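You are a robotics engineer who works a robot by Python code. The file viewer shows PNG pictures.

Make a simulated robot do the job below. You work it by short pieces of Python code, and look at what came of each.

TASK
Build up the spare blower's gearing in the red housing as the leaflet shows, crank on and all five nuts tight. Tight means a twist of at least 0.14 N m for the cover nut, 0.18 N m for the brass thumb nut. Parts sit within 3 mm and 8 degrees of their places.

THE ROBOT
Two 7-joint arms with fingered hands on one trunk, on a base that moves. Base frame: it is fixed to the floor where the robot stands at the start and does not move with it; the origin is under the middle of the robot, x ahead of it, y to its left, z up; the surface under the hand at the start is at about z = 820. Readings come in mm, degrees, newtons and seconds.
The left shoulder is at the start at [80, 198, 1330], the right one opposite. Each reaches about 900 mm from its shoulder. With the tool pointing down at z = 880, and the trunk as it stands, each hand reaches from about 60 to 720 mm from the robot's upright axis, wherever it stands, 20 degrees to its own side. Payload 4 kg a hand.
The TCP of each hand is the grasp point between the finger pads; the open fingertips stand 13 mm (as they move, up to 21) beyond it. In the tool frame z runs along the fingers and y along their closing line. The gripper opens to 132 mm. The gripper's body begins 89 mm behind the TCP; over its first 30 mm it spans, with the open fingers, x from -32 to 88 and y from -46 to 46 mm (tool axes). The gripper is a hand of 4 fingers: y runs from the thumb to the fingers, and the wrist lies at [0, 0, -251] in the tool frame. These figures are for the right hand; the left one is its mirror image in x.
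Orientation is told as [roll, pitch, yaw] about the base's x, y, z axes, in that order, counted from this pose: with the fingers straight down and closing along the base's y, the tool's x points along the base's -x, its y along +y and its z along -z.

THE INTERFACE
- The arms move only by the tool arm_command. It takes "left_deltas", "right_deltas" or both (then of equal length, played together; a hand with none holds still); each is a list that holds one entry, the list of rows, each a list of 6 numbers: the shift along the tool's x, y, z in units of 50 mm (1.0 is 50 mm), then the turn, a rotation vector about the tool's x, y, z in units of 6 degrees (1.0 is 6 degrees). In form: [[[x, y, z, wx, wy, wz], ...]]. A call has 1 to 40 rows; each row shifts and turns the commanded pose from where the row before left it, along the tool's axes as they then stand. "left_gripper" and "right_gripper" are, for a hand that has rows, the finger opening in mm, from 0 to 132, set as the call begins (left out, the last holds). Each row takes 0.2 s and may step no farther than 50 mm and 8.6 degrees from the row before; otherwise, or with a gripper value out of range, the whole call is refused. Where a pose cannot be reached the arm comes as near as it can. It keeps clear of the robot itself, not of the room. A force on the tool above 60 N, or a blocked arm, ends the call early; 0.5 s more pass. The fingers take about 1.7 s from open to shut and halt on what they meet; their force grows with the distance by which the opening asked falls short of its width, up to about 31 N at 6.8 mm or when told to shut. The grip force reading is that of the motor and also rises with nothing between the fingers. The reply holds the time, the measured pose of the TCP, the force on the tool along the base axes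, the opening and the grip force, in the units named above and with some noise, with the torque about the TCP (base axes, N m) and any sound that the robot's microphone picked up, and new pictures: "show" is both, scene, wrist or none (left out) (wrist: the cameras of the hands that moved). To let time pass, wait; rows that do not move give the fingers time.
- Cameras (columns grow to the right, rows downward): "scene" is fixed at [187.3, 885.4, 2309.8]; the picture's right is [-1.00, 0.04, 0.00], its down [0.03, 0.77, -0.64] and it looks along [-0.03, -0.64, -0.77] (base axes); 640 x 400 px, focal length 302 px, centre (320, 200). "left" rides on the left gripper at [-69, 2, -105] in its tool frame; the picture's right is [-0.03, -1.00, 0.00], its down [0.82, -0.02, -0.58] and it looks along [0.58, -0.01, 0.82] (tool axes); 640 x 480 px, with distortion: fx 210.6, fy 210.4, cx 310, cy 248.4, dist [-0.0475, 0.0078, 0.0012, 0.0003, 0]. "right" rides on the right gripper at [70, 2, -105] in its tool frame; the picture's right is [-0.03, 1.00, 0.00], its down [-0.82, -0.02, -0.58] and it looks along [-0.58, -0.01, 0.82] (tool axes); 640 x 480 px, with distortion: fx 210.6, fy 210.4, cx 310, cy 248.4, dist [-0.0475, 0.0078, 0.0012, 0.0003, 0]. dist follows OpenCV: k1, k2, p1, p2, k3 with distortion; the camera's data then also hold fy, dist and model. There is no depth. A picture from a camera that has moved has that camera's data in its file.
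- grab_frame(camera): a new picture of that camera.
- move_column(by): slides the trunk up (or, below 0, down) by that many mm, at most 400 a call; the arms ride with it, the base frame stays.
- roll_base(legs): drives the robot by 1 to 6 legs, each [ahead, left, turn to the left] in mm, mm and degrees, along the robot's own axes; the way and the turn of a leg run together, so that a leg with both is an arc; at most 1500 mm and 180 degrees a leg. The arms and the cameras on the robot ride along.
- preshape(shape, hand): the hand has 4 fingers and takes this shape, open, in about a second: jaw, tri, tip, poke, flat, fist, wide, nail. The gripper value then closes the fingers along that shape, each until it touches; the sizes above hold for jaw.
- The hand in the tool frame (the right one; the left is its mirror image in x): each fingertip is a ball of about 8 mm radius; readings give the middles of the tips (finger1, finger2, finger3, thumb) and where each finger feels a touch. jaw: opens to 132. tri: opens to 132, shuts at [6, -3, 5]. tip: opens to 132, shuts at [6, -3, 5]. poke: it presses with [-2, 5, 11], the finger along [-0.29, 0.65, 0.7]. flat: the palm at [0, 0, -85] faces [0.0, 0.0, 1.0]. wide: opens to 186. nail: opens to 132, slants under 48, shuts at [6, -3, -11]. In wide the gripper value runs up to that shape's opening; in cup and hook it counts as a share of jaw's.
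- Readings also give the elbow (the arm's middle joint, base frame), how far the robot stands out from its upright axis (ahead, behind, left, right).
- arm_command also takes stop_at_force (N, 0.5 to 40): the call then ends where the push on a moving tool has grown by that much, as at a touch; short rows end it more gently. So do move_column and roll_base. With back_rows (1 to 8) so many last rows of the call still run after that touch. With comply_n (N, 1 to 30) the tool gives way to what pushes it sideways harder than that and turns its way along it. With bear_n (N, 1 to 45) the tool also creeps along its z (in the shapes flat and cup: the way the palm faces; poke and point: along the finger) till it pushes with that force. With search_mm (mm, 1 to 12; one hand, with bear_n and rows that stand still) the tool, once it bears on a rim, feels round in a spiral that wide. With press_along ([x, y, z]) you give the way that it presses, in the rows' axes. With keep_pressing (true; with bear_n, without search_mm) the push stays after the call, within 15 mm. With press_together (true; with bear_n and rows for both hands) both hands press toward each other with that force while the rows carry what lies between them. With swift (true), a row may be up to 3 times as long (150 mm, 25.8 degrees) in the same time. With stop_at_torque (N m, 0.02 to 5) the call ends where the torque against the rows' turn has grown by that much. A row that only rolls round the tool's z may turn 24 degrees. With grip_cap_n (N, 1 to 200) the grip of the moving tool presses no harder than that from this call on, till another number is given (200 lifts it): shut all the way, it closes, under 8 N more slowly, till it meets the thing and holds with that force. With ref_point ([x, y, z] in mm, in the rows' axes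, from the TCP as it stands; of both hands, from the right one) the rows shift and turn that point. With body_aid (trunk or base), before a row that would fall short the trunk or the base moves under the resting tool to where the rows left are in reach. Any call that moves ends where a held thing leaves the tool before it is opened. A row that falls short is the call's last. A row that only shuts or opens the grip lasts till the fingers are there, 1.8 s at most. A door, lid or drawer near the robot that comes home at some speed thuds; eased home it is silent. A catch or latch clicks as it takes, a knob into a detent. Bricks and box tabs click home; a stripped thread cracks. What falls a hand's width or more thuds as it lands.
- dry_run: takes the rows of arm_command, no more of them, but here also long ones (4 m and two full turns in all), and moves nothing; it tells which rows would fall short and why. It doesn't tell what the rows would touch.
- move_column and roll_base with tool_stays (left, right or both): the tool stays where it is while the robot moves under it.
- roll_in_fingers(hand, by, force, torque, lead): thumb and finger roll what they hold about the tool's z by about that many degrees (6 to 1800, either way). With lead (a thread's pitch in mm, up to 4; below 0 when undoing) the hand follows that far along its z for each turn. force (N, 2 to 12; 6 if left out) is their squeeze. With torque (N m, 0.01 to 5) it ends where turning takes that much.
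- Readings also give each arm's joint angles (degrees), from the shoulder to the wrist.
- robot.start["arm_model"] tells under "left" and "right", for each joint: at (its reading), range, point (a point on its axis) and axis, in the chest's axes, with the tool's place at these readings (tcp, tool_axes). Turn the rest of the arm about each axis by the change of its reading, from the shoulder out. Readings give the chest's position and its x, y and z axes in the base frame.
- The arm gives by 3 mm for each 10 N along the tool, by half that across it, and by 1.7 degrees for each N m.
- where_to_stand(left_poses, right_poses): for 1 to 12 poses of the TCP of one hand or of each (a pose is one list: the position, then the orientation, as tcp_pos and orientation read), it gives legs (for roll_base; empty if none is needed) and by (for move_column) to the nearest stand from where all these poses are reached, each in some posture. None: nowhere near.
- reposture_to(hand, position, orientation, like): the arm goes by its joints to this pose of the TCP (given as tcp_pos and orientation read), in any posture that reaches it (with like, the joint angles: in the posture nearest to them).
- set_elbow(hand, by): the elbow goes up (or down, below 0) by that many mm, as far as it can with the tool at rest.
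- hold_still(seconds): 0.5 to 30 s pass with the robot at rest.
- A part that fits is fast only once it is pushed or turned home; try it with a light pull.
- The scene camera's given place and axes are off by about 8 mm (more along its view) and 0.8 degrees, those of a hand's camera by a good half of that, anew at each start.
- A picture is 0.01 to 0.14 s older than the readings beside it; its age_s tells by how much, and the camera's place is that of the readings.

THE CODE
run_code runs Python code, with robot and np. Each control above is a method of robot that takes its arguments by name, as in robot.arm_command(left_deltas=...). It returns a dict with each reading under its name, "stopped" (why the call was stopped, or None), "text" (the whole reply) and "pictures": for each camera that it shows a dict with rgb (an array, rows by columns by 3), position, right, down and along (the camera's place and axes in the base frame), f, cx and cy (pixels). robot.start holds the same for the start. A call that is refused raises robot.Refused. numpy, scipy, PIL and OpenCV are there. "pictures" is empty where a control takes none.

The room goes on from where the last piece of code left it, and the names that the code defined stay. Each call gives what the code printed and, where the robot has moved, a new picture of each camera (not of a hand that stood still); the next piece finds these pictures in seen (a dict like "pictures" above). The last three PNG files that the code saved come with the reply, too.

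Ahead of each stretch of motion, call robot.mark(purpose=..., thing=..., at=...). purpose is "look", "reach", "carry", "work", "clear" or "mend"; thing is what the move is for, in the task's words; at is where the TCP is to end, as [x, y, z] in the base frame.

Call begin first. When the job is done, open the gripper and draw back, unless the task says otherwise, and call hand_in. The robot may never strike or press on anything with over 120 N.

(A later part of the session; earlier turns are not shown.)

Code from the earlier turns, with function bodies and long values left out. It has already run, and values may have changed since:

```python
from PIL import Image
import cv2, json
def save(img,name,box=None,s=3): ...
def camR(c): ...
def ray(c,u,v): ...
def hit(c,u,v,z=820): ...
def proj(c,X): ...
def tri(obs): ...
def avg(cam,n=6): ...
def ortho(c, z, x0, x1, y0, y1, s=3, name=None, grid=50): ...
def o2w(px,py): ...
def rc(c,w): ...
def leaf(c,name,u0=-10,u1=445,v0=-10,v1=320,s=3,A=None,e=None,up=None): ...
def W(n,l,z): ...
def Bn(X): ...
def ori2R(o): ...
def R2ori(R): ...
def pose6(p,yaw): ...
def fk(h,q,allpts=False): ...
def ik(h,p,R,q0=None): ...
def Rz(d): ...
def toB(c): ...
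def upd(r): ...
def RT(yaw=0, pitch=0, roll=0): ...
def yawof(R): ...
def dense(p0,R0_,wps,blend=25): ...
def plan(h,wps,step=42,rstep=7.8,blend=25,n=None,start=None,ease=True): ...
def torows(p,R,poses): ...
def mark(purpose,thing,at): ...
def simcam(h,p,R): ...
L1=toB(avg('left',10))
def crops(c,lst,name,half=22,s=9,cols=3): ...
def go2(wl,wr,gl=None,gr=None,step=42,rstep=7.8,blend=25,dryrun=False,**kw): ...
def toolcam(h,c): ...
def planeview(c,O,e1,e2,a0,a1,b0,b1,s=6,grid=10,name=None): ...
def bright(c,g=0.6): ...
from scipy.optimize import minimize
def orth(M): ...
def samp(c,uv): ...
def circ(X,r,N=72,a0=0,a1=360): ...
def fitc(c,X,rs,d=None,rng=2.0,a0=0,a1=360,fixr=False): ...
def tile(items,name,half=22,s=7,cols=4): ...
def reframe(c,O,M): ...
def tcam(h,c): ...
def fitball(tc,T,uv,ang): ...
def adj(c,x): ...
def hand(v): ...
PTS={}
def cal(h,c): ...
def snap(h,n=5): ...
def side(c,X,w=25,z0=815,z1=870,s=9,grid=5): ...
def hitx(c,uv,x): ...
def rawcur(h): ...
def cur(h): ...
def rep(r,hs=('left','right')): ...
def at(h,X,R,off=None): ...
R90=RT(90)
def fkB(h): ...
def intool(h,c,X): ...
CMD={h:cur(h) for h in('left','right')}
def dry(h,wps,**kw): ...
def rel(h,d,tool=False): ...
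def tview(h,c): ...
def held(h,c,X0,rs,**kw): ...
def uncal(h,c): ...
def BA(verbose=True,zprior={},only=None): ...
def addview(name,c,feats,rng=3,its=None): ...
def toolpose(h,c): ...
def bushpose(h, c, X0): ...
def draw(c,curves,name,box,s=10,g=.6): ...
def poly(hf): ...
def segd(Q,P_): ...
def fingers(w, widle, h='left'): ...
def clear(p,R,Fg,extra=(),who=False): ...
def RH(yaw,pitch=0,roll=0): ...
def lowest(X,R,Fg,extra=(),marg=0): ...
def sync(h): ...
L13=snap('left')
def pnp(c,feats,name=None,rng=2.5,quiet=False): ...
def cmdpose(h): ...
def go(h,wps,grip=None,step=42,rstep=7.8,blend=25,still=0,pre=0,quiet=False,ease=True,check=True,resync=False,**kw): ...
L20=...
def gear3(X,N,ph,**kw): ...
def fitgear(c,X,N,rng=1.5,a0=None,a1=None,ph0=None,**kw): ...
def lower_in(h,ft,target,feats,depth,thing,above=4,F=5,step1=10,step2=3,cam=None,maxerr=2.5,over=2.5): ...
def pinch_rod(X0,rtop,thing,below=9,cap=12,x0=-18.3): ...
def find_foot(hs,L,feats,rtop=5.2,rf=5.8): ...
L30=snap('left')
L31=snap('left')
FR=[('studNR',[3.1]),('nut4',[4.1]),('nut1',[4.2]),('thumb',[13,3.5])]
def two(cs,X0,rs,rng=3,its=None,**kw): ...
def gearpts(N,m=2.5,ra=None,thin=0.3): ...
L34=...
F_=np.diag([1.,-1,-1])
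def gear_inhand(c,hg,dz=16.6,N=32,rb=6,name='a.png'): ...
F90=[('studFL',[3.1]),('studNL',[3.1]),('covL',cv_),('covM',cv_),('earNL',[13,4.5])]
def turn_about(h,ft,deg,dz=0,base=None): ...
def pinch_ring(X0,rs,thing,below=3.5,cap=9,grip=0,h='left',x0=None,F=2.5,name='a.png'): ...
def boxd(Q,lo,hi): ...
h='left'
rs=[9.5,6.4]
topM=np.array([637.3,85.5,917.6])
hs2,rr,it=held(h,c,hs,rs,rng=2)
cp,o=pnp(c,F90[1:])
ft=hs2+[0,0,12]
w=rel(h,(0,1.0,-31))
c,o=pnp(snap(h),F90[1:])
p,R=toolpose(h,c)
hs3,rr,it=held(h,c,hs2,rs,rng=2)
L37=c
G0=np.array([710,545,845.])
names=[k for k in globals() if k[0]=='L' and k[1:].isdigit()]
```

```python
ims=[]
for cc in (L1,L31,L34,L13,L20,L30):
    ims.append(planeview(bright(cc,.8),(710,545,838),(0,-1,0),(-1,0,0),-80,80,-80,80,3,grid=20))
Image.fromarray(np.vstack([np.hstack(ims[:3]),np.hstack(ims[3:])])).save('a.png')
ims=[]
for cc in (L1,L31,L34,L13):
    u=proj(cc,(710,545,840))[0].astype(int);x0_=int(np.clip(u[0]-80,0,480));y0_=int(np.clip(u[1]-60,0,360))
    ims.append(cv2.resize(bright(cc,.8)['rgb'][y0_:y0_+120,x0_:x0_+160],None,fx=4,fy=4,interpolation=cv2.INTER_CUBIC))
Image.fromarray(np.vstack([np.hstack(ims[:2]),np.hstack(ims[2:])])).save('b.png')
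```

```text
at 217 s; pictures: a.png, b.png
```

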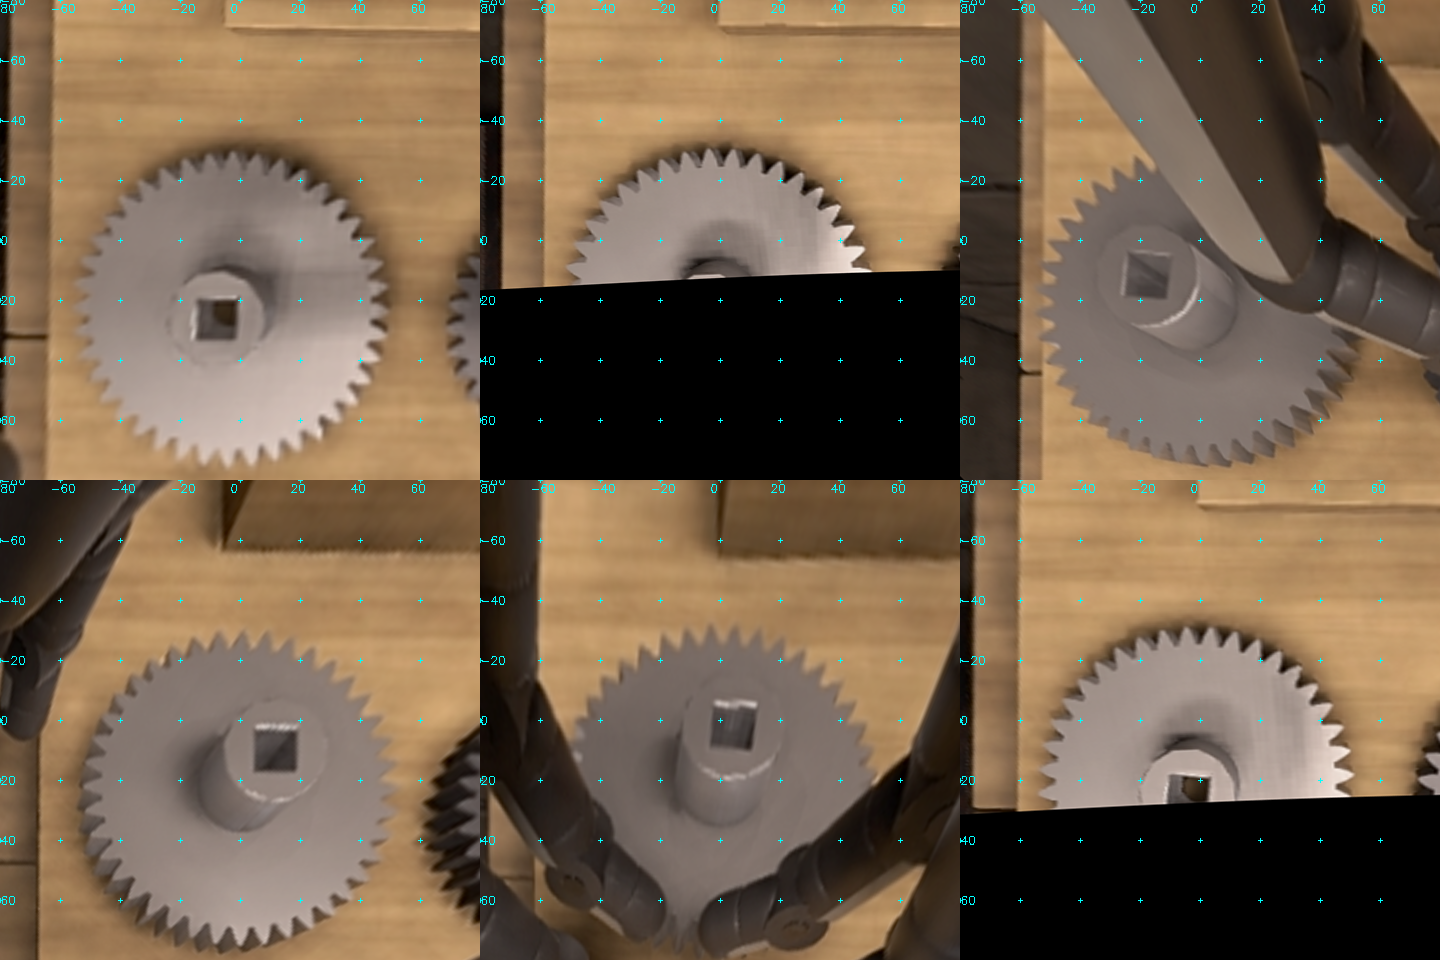

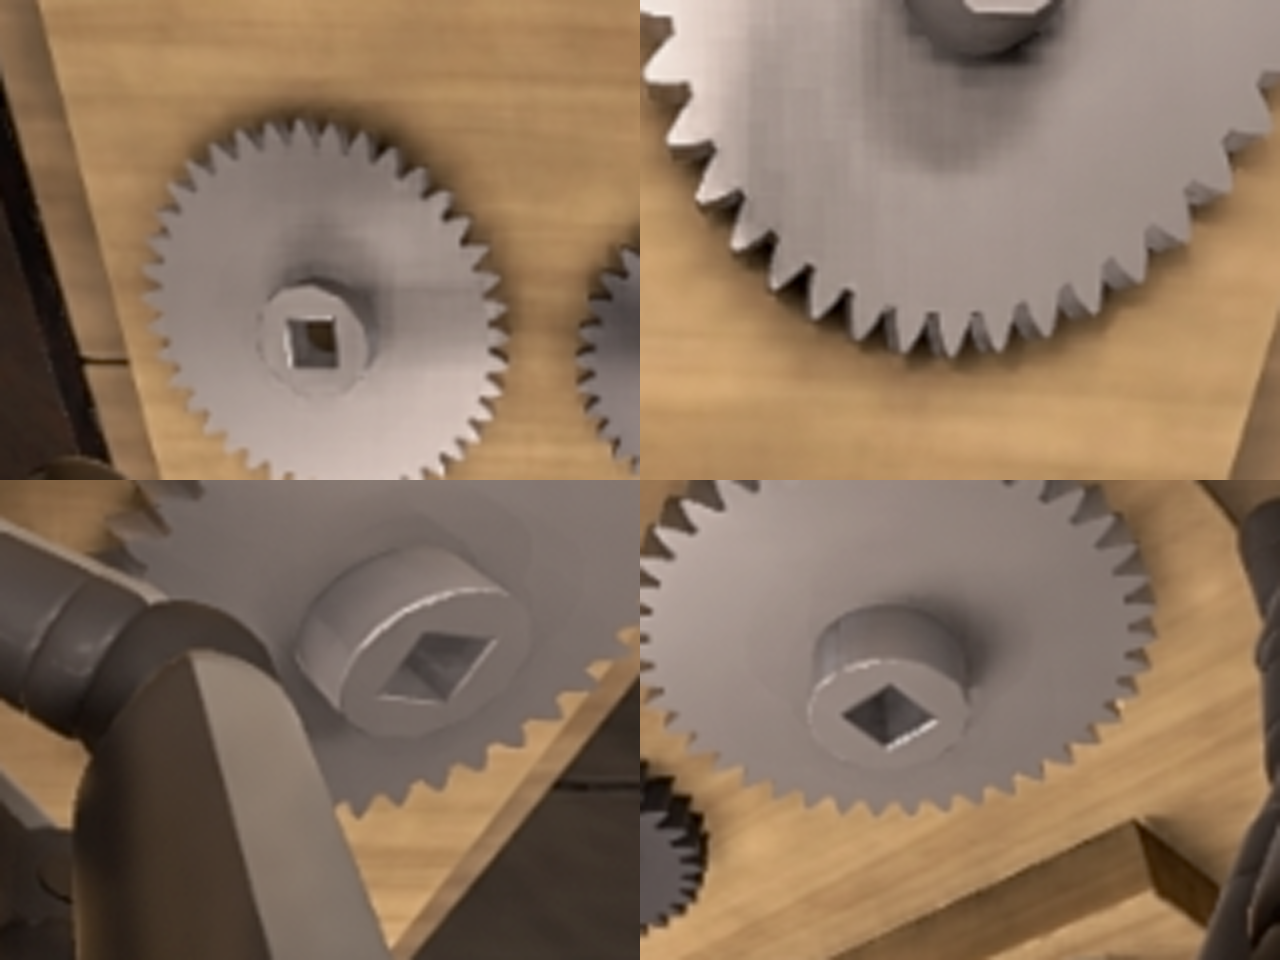

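```python
def sq(X,a,ph,n=8,m=1.0):
    P_=[];N_=[]
    for k in range(4):
        M=Rz(ph+90*k)
        for t in np.linspace(-a+m,a-m,n): P_.append(M@[a,t,0]);N_.append(M@[1,0,0])
    return np.array(P_)+X,np.array(N_)
def fitsq(c,X,a,ph0=0,rng=3,phr=12,fixa=False):
    X=np.array(X,float);d=min(.8,0.7/np.linalg.norm(proj(c,X)[0]-proj(c,X+[.7,.7,0])[0]))
    def sc(x):
        q,nn=sq(X+[x[0],x[1],0],a+(0 if fixa else x[3]),x[2])
        return -np.mean(np.linalg.norm(samp(c,proj(c,q+d*nn))-samp(c,proj(c,q-d*nn)),axis=1)**.7)+.05*x[3]**2
    g=np.arange(-rng,rng+.01,.75)
    x0=np.array(min(([u,v,ph,0] for u in g for v in g for ph in ph0+np.linspace(-phr,phr,5)),key=lambda x:sc(np.array(x,float))),float)
    r=minimize(sc,x0,method='Nelder-Mead',options=dict(initial_simplex=np.vstack([x0,x0+np.diag([.4,.4,3,.3])]),xatol=.02,fatol=1e-4))
    return X+[r.x[0],r.x[1],0],r.x[2],a+(0 if fixa else r.x[3])
print(tri([(L1,*proj(L1,(684,553.5,838))[0]),(L34,*proj(L34,(698,563,838))[0]),(L13,*proj(L13,(700,533,838))[0]),(L20,*proj(L20,(708,541,838))[0])]))
obs=[];ims=[]
for cc in (L1,L34,L13,L20):
    X,ph,a=fitsq(cc,(688,546,858),6.3,rng=4.5);print(X,ph,a);obs.append((cc,*proj(cc,X)[0]))
    u=proj(cc,X)[0].astype(int);ims.append(draw(cc,[sq(X,a,ph)[0],circ(X,14)],None,(u[0]-30,u[1]-30,u[0]+30,u[1]+30),6,.8))
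Image.fromarray(np.hstack(ims)).save('a.png');print(tri(obs))
obs=[]
for cc in (L1,L13,L30):
    X,ph=fitgear(cc,(688,546,838),40,rng=3,**({} if cc is not L30 else dict(a0=-70,a1=70)));print(X,ph);obs.append((cc,*proj(cc,X)[0]))
print(tri(obs))
```

```text
(array([687.  , 546.29, 853.81]), [array([1.7, 0.7]), array([0.8, 0.1]), array([1.6, 0.3]), array([ 0.7, -0.2])])
[688.09 545.76 858.  ] -1.4195145964706013 6.077592382696652
[683.93 541.45 858.  ] -6.34197321028441 6.223513533612431
[681.93 549.18 858.  ] -1.054354515412498 5.755350959468948
[680.97 546.67 858.  ] -5.128817209450818 5.774302538318972
(array([686.55, 546.02, 853.84]), [array([1.1, 0.5]), array([ 0.2, -0.4]), array([1. , 0.5]), array([0.8, 0. ])])
[686.98 548.08 838.  ] 8.172396872332536
[687.34 544.69 838.  ] 8.581183223074792
[688.8  546.39 838.  ] 3.528507480002445
(array([687.62, 546.42, 839.01]), [array([ 1.1, -0.4]), array([1.9, 0.1]), array([ 0.6, -2.7])])
at 217 s; pictures: a.png
```

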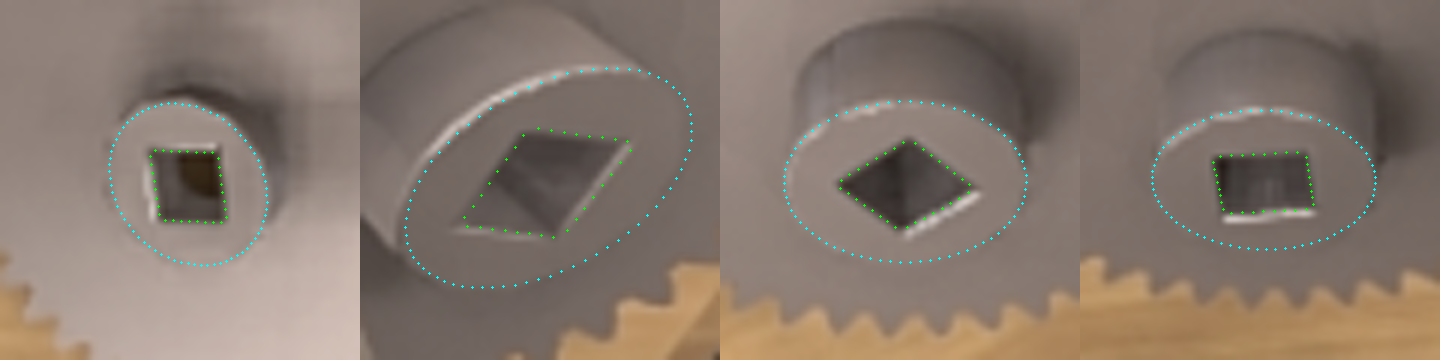

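```python
cc=L37
Xi=np.array([637.7,151.0,0])
draw(cc,[sq(Xi+[0,0,891],6,0,m=0)[0],sq(Xi+[0,0,928],4.25,0,m=0)[0],circ(Xi+[0,0,941],2.5),circ(Xi+[0,0,917.5],6),circ(Xi+[0,0,867.8],12)],'a.png',(265,0,350,110),9,.8)
save(bright(cc,.8)['rgb'],'b.png',(265,0,350,110),9)
cr=snap('right');crr,_=pnp(cr,FR)
save(bright(crr,.8)['rgb'],'c.png',(440,100,640,220),6)
```

```text
pnp shift [-0.07 -0.51  0.09] rot [-0.01 -0.03 -0.02] {'studNR': [-0.0, -0.0], 'nut4': [-0.0, 0.2], 'nut1': [0.1, -0.0], 'thumb': [-0.1, -0.1]}
at 217 s; pictures: a.png, b.png, c.png
```

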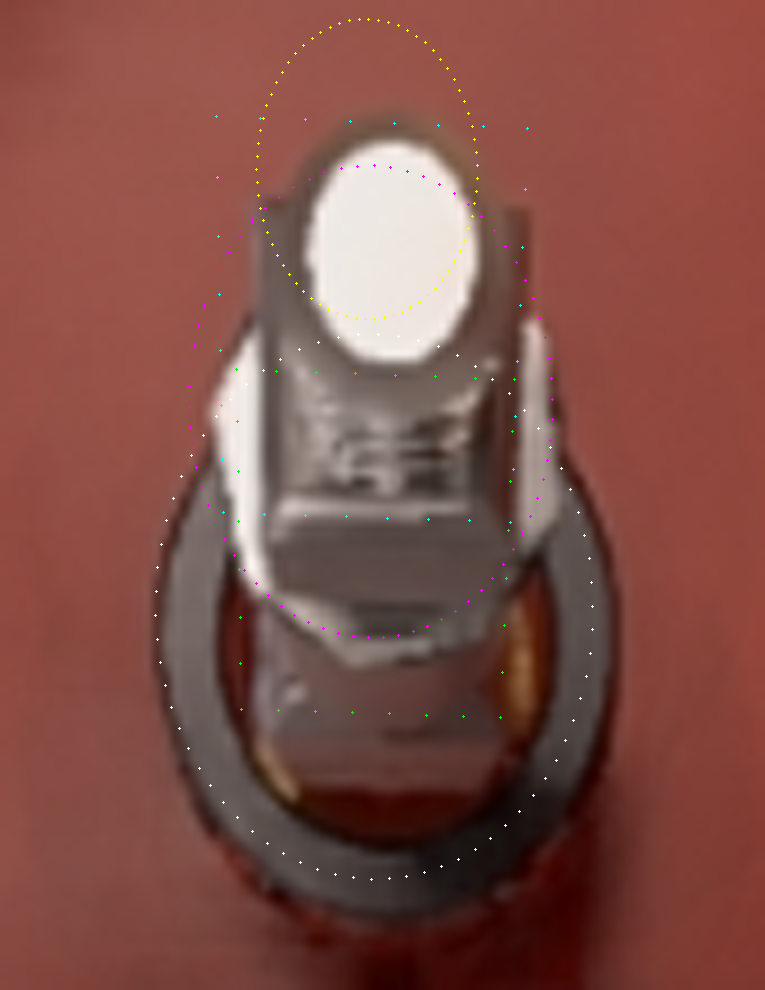

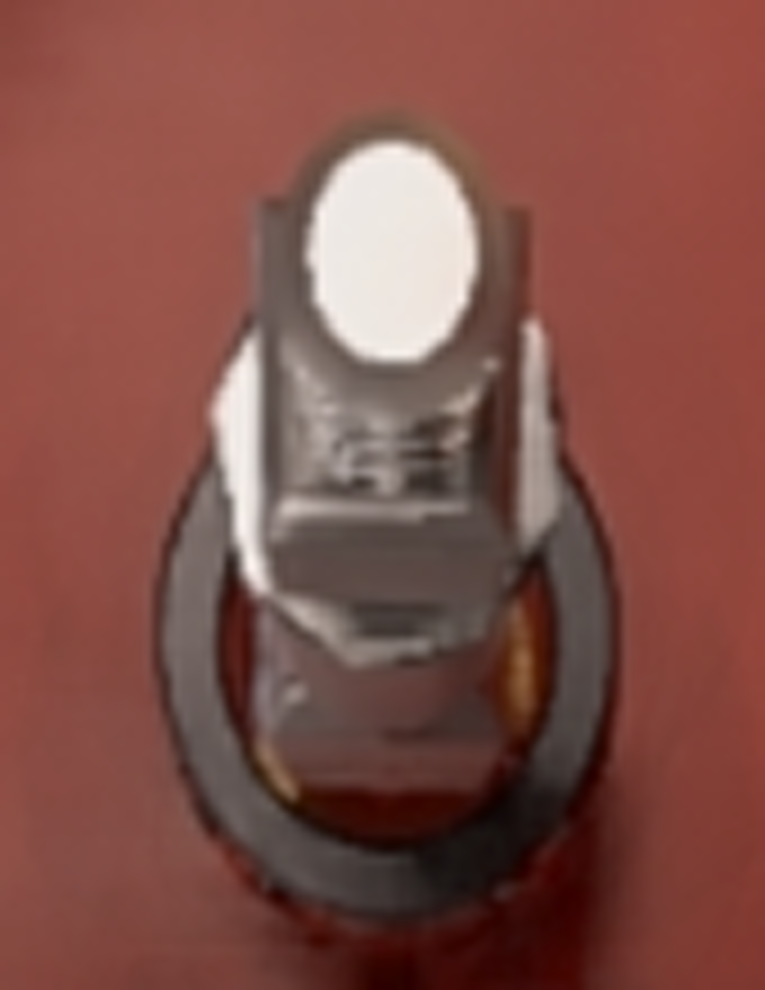

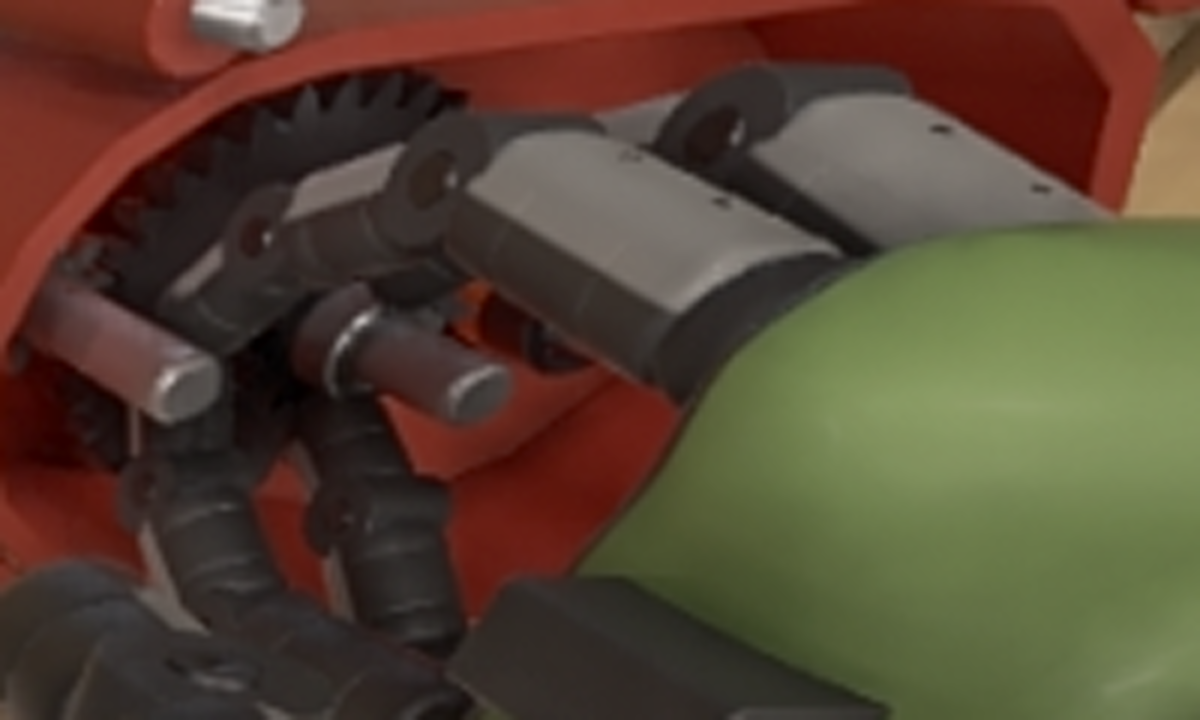

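```python
gB=np.array([686.8,546.2,852.8])
pH=at(h,gB+[0,0,22],R90);print(pH)
p0=CMD[h][0];p1=p0+[4,0,72]
mark('clear','steel spacer',p1)
r=go(h,[(p1,R90)],grip=27,pre=2)
L38=snap(h);R10=snap('right')
wps=[(np.array([680,160,975]),R90,40),(np.array([690,440,950]),R90,60),(pH+[0,-8,25],R90,15),(pH,R90)]
dry(h,wps)
crr,_=pnp(R10,FR)
draw(crr,[circ(PTS['seatM']*[1,1,0]+[0,0,892.3],9.5),circ(topM,5)],'c.png',(440,100,640,220),6,.8);
```

```text
[686.8 528.1 879.8]
t 219.2 stopped None
 left p [641.8  67.6 968.2] (raw [ 0.9 -0.2 -0.7]) ori [-0.4  0.2 89.7] F [ 0.9 -0.   0. ] T [ 0.01  0.01 -0.01] w 26.2 gf 0.1 q [-53  16  26  65 128 137   0]
  cmd [643.4  67.3 967.4]
13 rows: every row is in reach
pnp shift [-0.08 -0.45  0.  ] rot [-0.   -0.03 -0.01] {'studNR': [-0.0, -0.0], 'nut4': [-0.0, 0.1], 'nut1': [0.1, 0.0], 'thumb': [-0.1, -0.1]}
at 219 s; pictures: scene, left, c.png
```

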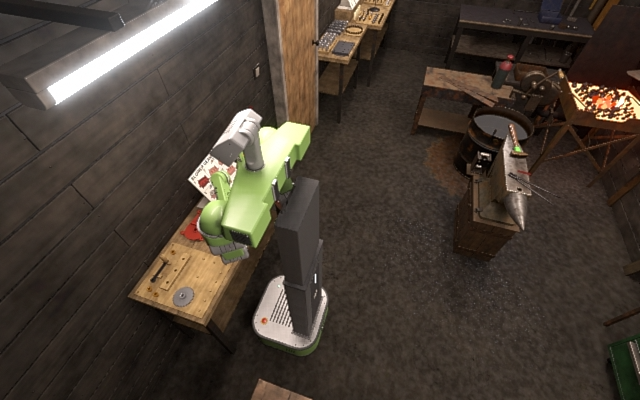

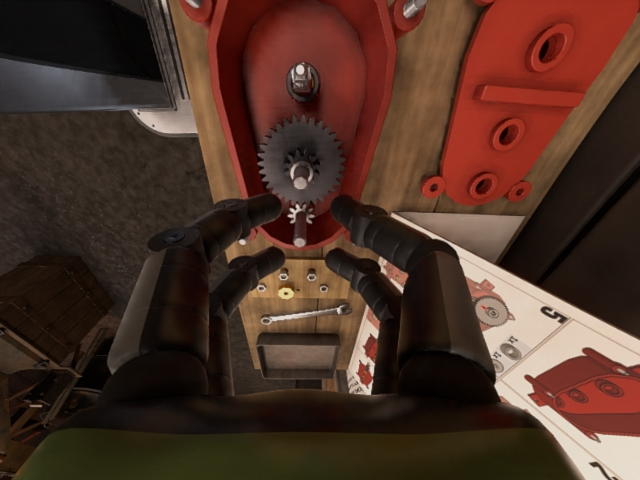

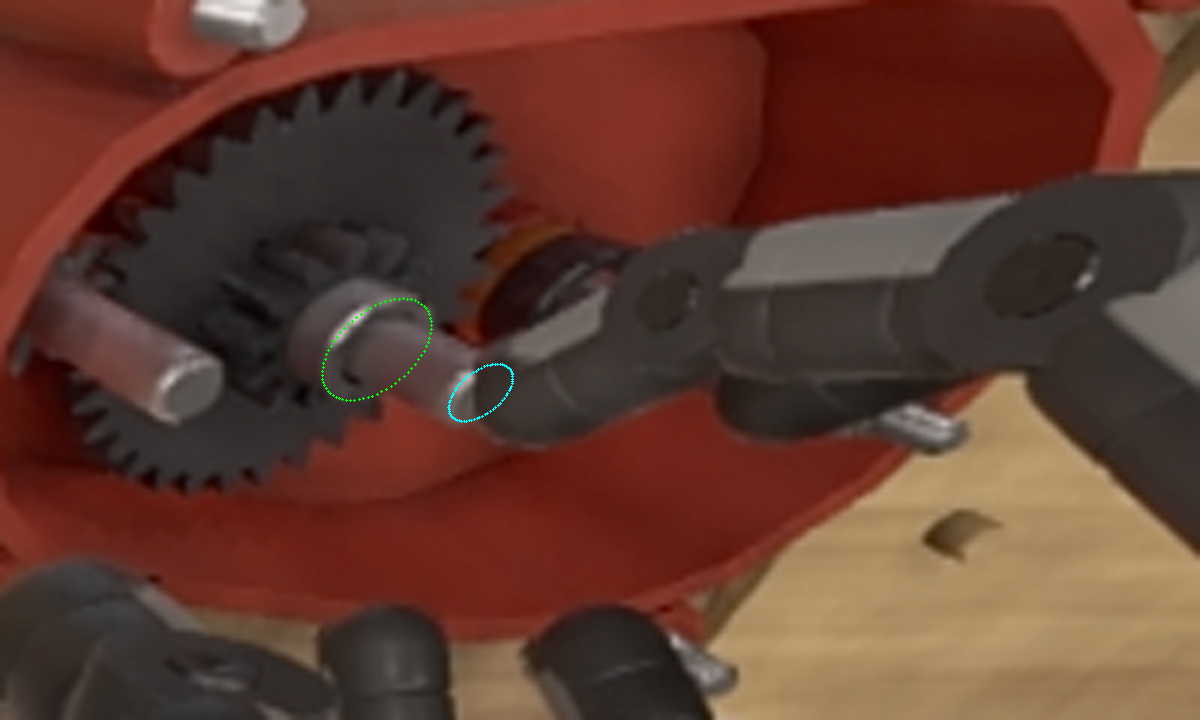

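```python
mark('reach','big gear',pH)
r=go(h,wps,grip=46,still=1)
c=snap(h);L39=c
X,ph,a=fitsq(c,gB,6.2,rng=3);print(X,ph,a)
X2,rr=fitc(c,X,[14]);print(X2,rr)
Xg,pg=fitgear(c,X*[1,1,0]+[0,0,837],40,a0=10,a1=170);print(Xg,pg)
draw(c,[sq(X,a,ph)[0],circ(X2,rr[0]),gear3(Xg,40,pg)[0]],'a.png',(220,90,400,270),5,.8);
```

```text
t 222.4 stopped None
 left p [687.4 528.6 881.7] (raw [ 0.9 -1.3 -0.5]) ori [-0.3  0.1 89.7] F [ 0.1  0.8 -1.4] T [ 0.02 -0.03 -0.01] w 45.6 gf 0.1 q [ 12 -16  36  81 137 124 -55]
  cmd [686.8 528.1 879.8]
[686.97 546.11 852.8 ] -6.434263561193992 6.333703438527811
[687.27 546.75 852.8 ] [14.34]
[687.47 546.08 837.  ] 3.4669394017507518
at 222 s; pictures: scene, left, a.png
```

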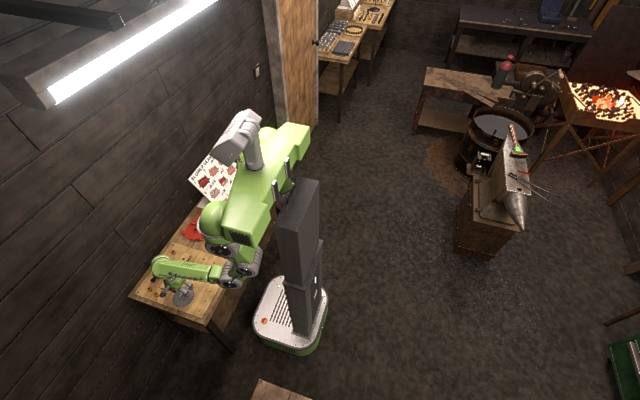

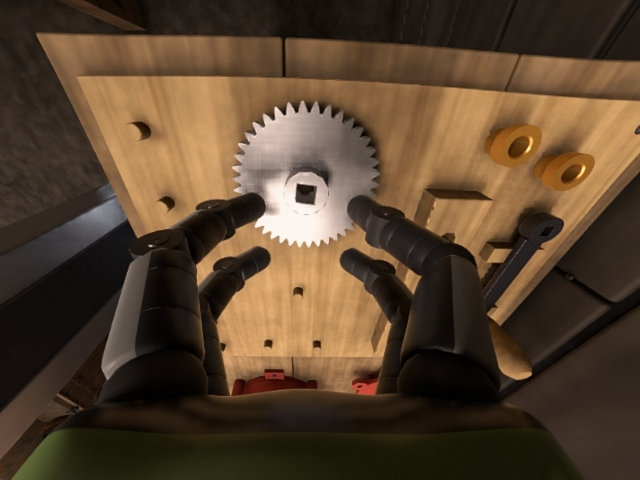

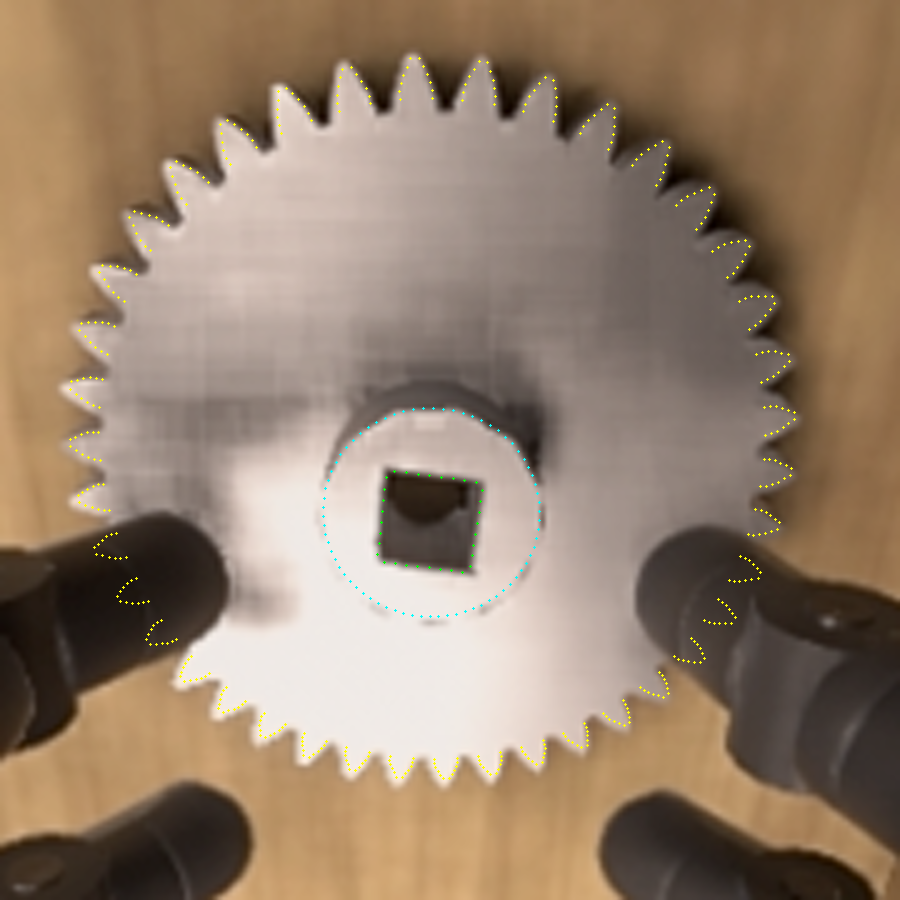

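```python
gB=np.array([687.1,546.2,852.8]);Rg=RT(84.6)
p,R=cur(h);err=CMD[h][0]-p
pG=at(h,gB-[0,0,5.6],Rg)+err;print(err,pG)
mark('reach','big gear',pG)
r=go(h,[(pG+[0,0,14],Rg,3),(pG,Rg)],step=6,stop_at_force=2.5,grip=38)
c=snap(h);cc=reframe(tview(h,c),np.zeros(3),F_)
p,R=cur(h);hz=p[2]-852.8
X,ph,a=fitsq(cc,F_@np.array([-18,0,hz]),6.3,rng=3);print(F_@X,ph,a)
X2,rr=fitc(cc,X,[14]);print(F_@X2,rr)
Xg,pg=fitgear(cc,X-[0,0,16],40,a0=110,a1=250);print(F_@Xg,pg)
draw(cc,[sq(X,a,ph)[0],circ(X2,rr[0]),gear3(Xg,40,pg)[0]],'a.png',(200,70,420,290),4,.8);
```

```text
[-0.55 -0.48 -1.88] [684.84 527.7  850.32]
t 224.5 stopped stopped in row 6 (left hand): the force on the tool changed by as much as was asked; the commanded pose now lies on the row's line, as far along as the tool got
 left p [686.4 527.6 852.6] (raw [ 0.6  1.1 -0.5]) ori [-0.   0.2 84.6] F [-0.2  0.7  0.1] T [ 0.03  0.01 -0.02] w 37.2 gf 0.0 q [ 11 -15  32  78 140 118 -57]
 | stopped in row 6 (left hand): the force on the tool changed by as much as was asked; the commanded pose now lies on the row's line, as far along as the tool got
  cmd [684.8 527.7 850.3]
[-18.62   0.63  -0.25] -0.7140617316938682 6.314154303916273
[-19.17   0.35  -0.25] [14.16]
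[-18.27   0.11  15.75] 8.953292297962156
at 225 s; pictures: scene, left, a.png
```

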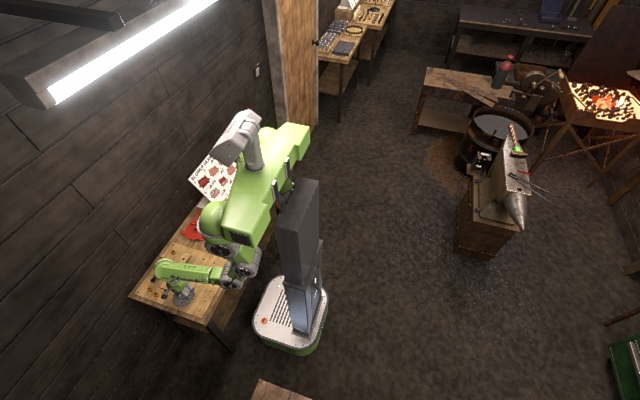

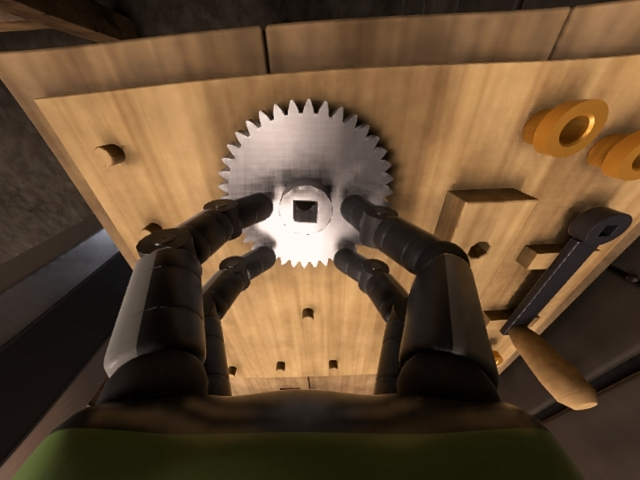

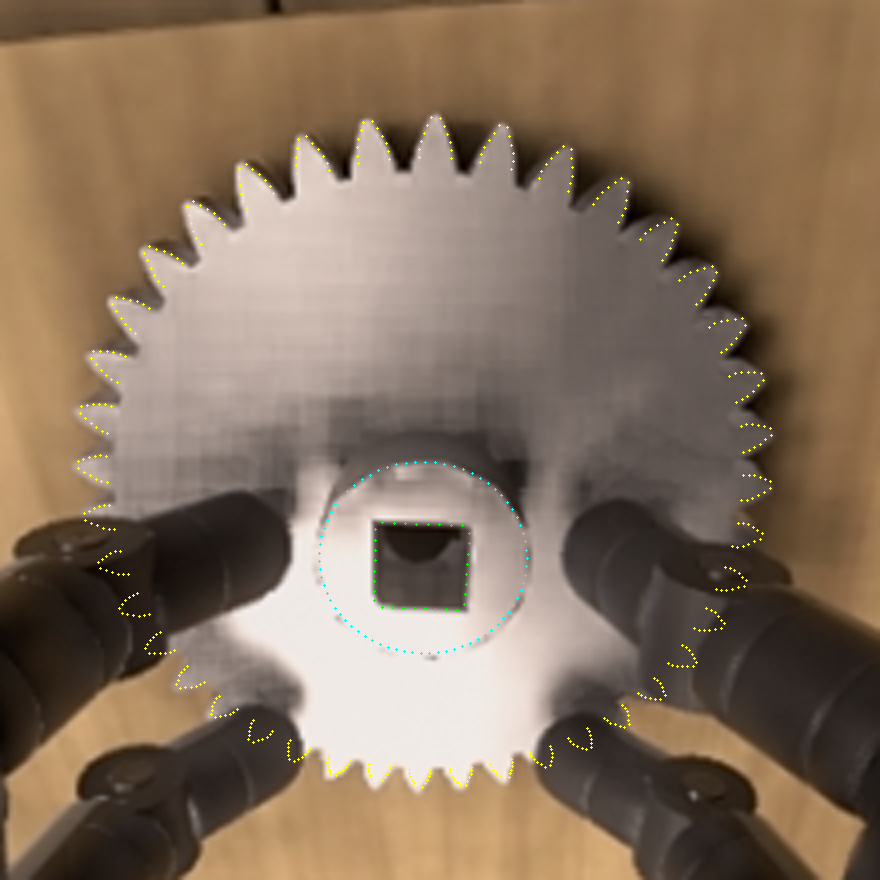

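```python
mark('reach','big gear',CMD[h][0])
r=go(h,[rel(h,(-.2,0.2,.6),True)],grip=0,still=4,grip_cap_n=30);print(r[h+'_fingertips'])
def bigin(c,hz,name='a.png',x=-18.3,y=0):
    cc=reframe(tview(h,c),np.zeros(3),F_)
    X,ph,a=fitsq(cc,F_@np.array([x,y,hz]),6.3,rng=2.5,phr=6);
    Xg,pg=fitgear(cc,X-[0,0,16],40,a0=110,a1=250);Xh,ph2=fitgear(cc,X-[0,0,16],40,a0=-25,a1=25)
    print('hole',F_@X,round(ph,1),round(a,2),'disc near',F_@Xg,round(pg,2),'far',F_@Xh,round(ph2,2))
    if name: draw(cc,[sq(X,a,ph)[0],circ(X,14),gear3(Xg,40,pg)[0]],name,(200,70,420,290),4,.8)
    return F_@X,ph,F_@Xg,pg
bigin(snap(h),-.6,None)
w=rel(h,(0,0,22));mark('carry','big gear',w[0])
r=go(h,[w],step=8,still=2)
o=bigin(snap(h),-.3)
```

```text
t 226.4 stopped None
 left p [685.1 528.7 852.3] (raw [1.  0.1 0.2]) ori [ 0.   0.2 84.6] F [-0.2 -1.1  0.1] T [-0.01 -0.03  0.  ] w 16.0 gf 30.0 q [ 12 -15  32  78 140 118 -57]
 | left_mean force: [-0.07, 0.21, 1.28]
 | left_touch: [[-18.3, 13.6, 4.2], -, -, [-18.8, -15.6, 4.8]]
 | right_mean force: [0.02, -0.27, -0.01]
  cmd [686.6 528.3 851.7]
[[-17.3, 18.3, 5.1], [18.2, 3.8, 4.6], [17.9, -6.2, 3.6], [-18.9, -20.6, 4.8]]
hole [-17.99  -0.19  -0.6 ] -0.8 6.31 disc near [-17.94  -0.82  15.4 ] 0.19 far [-15.79   1.58  15.4 ] 1.44
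t 227.8 stopped None
 left p [685.9 528.1 875. ] (raw [ 0.5 -0.5  0.6]) ori [ 0.1  0.4 84.6] F [ 0.6  0.2 -5.7] T [-0.07  0.02 -0.01] w 17.0 gf 30.6 q [ 12 -17  36  80 138 123 -60]
 | left_mean force: [-0.2, 0.03, -5.32]
 | left_touch: [[-18.6, 14.0, 5.0], -, -, [-18.9, -14.8, 4.4]]
 | right_mean force: [0.09, 0.01, -0.07]
  cmd [686.6 528.3 873.7]
hole [-18.05   0.32  -0.3 ] -0.1 6.39 disc near [-17.82  -0.03  15.7 ] 0.04 far [-20.32  -1.25  15.7 ] 8.86
at 228 s; pictures: scene, left, a.png
```

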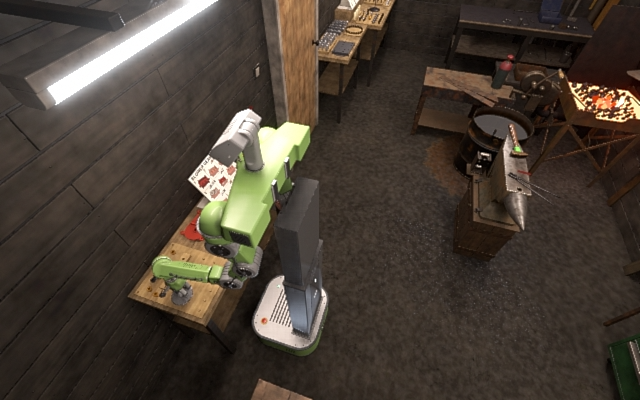

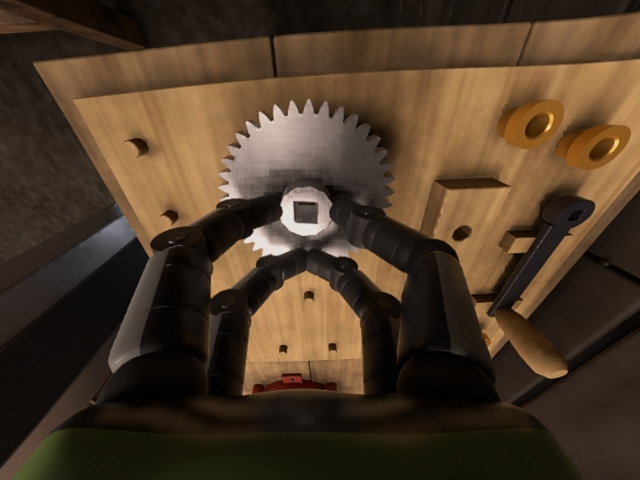

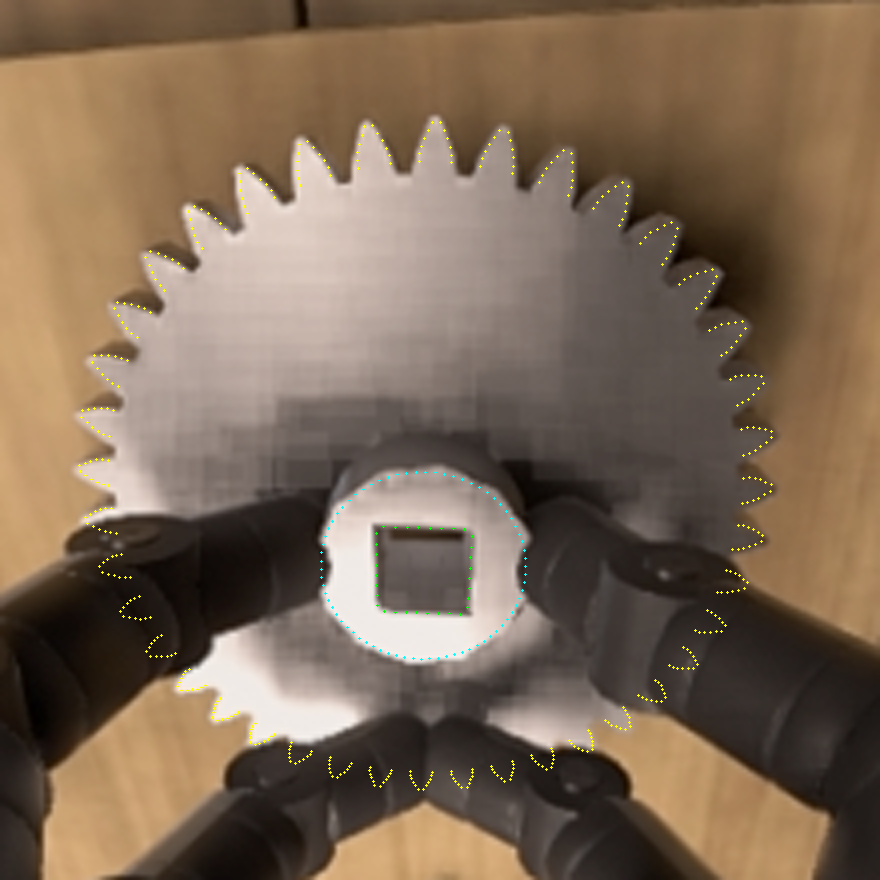

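```python
topI=np.array([637.9,150.9,939.]);fg=np.array([-17.9,0.1,24.3])
pT=at(h,topI+[0,0,10],R90,fg);mark('carry','big gear',pT);print(pT)
p0=CMD[h][0]
wps=[(p0+[0,-10,45],Rg,30),(np.array([675,380,975]),RT(88),50),(pT+[4,60,6],R90,30),(pT,R90)]
r=go(h,wps,step=36,still=1)
c=snap(h);o=bigin(c,-.3)
cr=snap('right');crr,_=pnp(cr,FR)
cp,_=pnp(c,F90[1:]);p,R=toolpose(h,cp);print(p+R@fg)
draw(crr,[circ(topI,3),circ(p+R@fg,52.5),circ(p+R@(fg-[0,0,24.5]),14)],'c.png',(440,80,640,260),5,.8);
```

```text
[638.  133.  973.3]
t 231.3 stopped None
 left p [634.8 131.  974. ] (raw [-0.   1.1 -1.6]) ori [-0.2 -0.1 89.9] F [ 0.2 -0.5 -6. ] T [-0.13 -0.    0.  ] w 16.6 gf 30.1 q [-49   4  33  76 120 148 -12]
 | left_touch: [[-17.3, 15.1, 4.6], -, -, [-19.1, -14.5, 4.7]]
  cmd [638.  133.  973.3]
hole [-18.66   0.29  -0.3 ] -0.1 6.4 disc near [-18.04   0.38  15.7 ] 0.04 far [-20.42  -1.19  15.7 ] 8.98
pnp shift [ 0.1  -0.33 -0.89] rot [-0.   -0.03 -0.03] {'studNR': [-0.2, -0.1], 'nut4': [0.1, 0.1], 'nut1': [0.1, 0.0], 'thumb': [0.0, -0.1]}
pnp shift [ 0.12  0.86 -0.8 ] rot [ 0.03  0.02 -0.04] {'studNL': [0.1, -0.0], 'covL': [0.1, -0.1], 'covM': [-0.0, -0.0], 'earNL': [-0.2, 0.0]}
[634.94 149.9  948.87]
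at 231 s; pictures: scene, left, a.png, c.png
```

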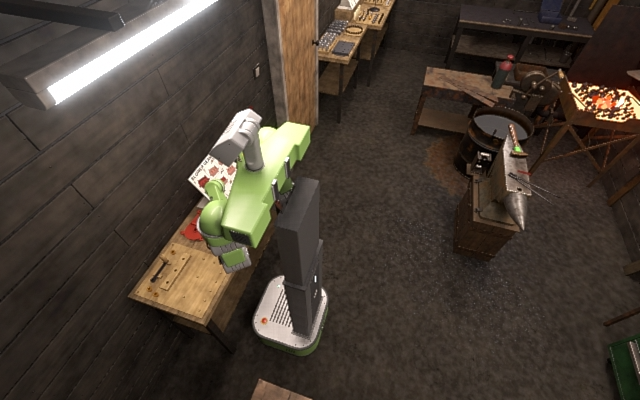

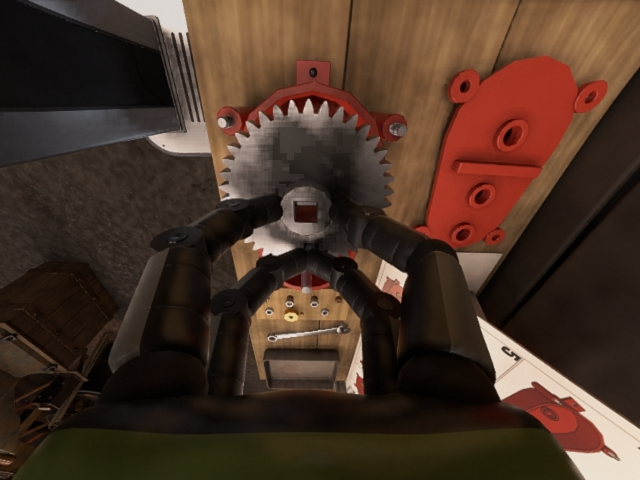

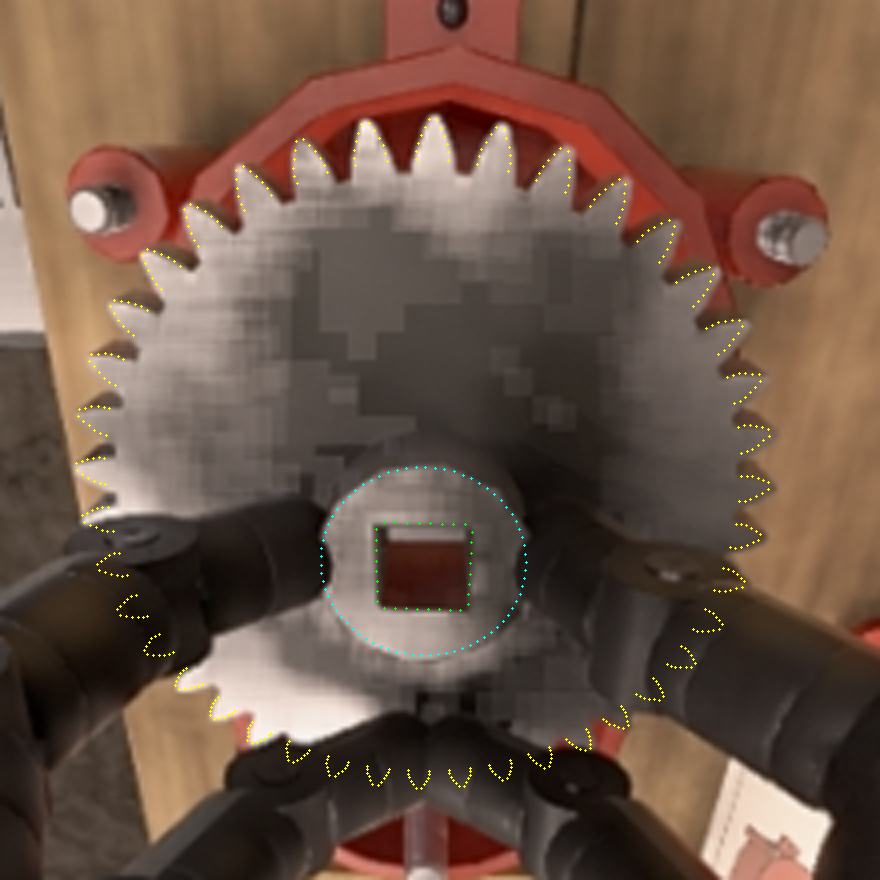

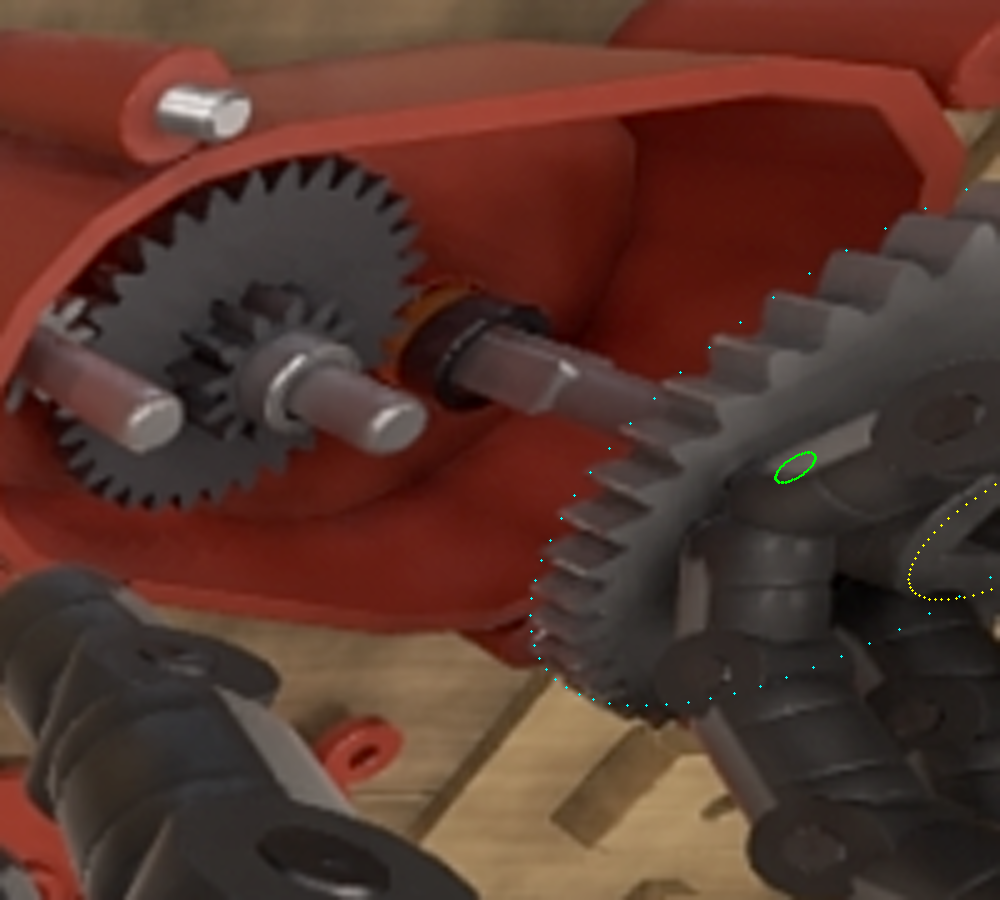

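```python
fg=np.array([-18.1,0.3,24.3]);F90b=F90[1:]
tI=np.array([638.0,150.6,917.5])
p,R=toolpose(h,cp);d=tI+[0,0,4]-(p+R@fg);w=rel(h,d);mark('carry','big gear',w[0])
r=go(h,[rel(h,(d[0],d[1],-6)),w],step=7,blend=3,stop_at_force=4)
if r['ok']:
    r,c=lower_in(h,fg,tI,F90b,5,'big gear',F=4,over=1.5)
c=snap(h);o=bigin(c,-.3)
```

```text
t 233.0 stopped None
 left p [639.1 133.7 946.2] (raw [-0.2 -1.  -0.3]) ori [-0.2 -0.1 90. ] F [ 0.2 -0.6 -6. ] T [-0.11  0.01  0.01] w 16.6 gf 30.2 q [-48   5  27  76 126 140  -6]
 | left_touch: [[-17.8, 14.8, 4.2], -, -, [-19.1, -14.6, 3.9]]
  cmd [641.3 133.5 945.9]
pnp shift [ 0.05 -0.16 -0.26] rot [-0.01  0.02 -0.02] {'studNL': [0.1, 0.0], 'covL': [0.1, 0.1], 'covM': [0.0, -0.0], 'earNL': [-0.2, -0.1]}
foot [638.93 151.69 921.64] err [-0.93 -1.09 -4.14]
t 234.2 stopped None
 left p [638.  132.3 935.5] (raw [-0.1 -0.4 -0.5]) ori [-0.1 -0.2 89.9] F [-0.6  0.6 -6.2] T [-0.14  0.    0.01] w 16.6 gf 30.4 q [-48   6  26  76 128 137  -4]
 | left_touch: [[-18.2, 15.1, 5.0], -, -, [-18.6, -14.3, 4.9]]
  cmd [640.3 132.4 935.3]
pnp shift [ 0.21 -0.28  0.2 ] rot [-0.01  0.04  0.01] {'studNL': [0.1, 0.0], 'covL': [0.1, 0.0], 'covM': [-0.0, 0.1], 'earNL': [-0.1, -0.1]}
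foot now [638.03 150.14 911.47] depth 6.0
hole [-18.46   0.5   -0.3 ] 1.7 6.09 disc near [-18.11   0.49  15.7 ] 0.02 far [-20.43  -1.17  15.7 ] 0.01
at 234 s; pictures: scene, left, a.png
```

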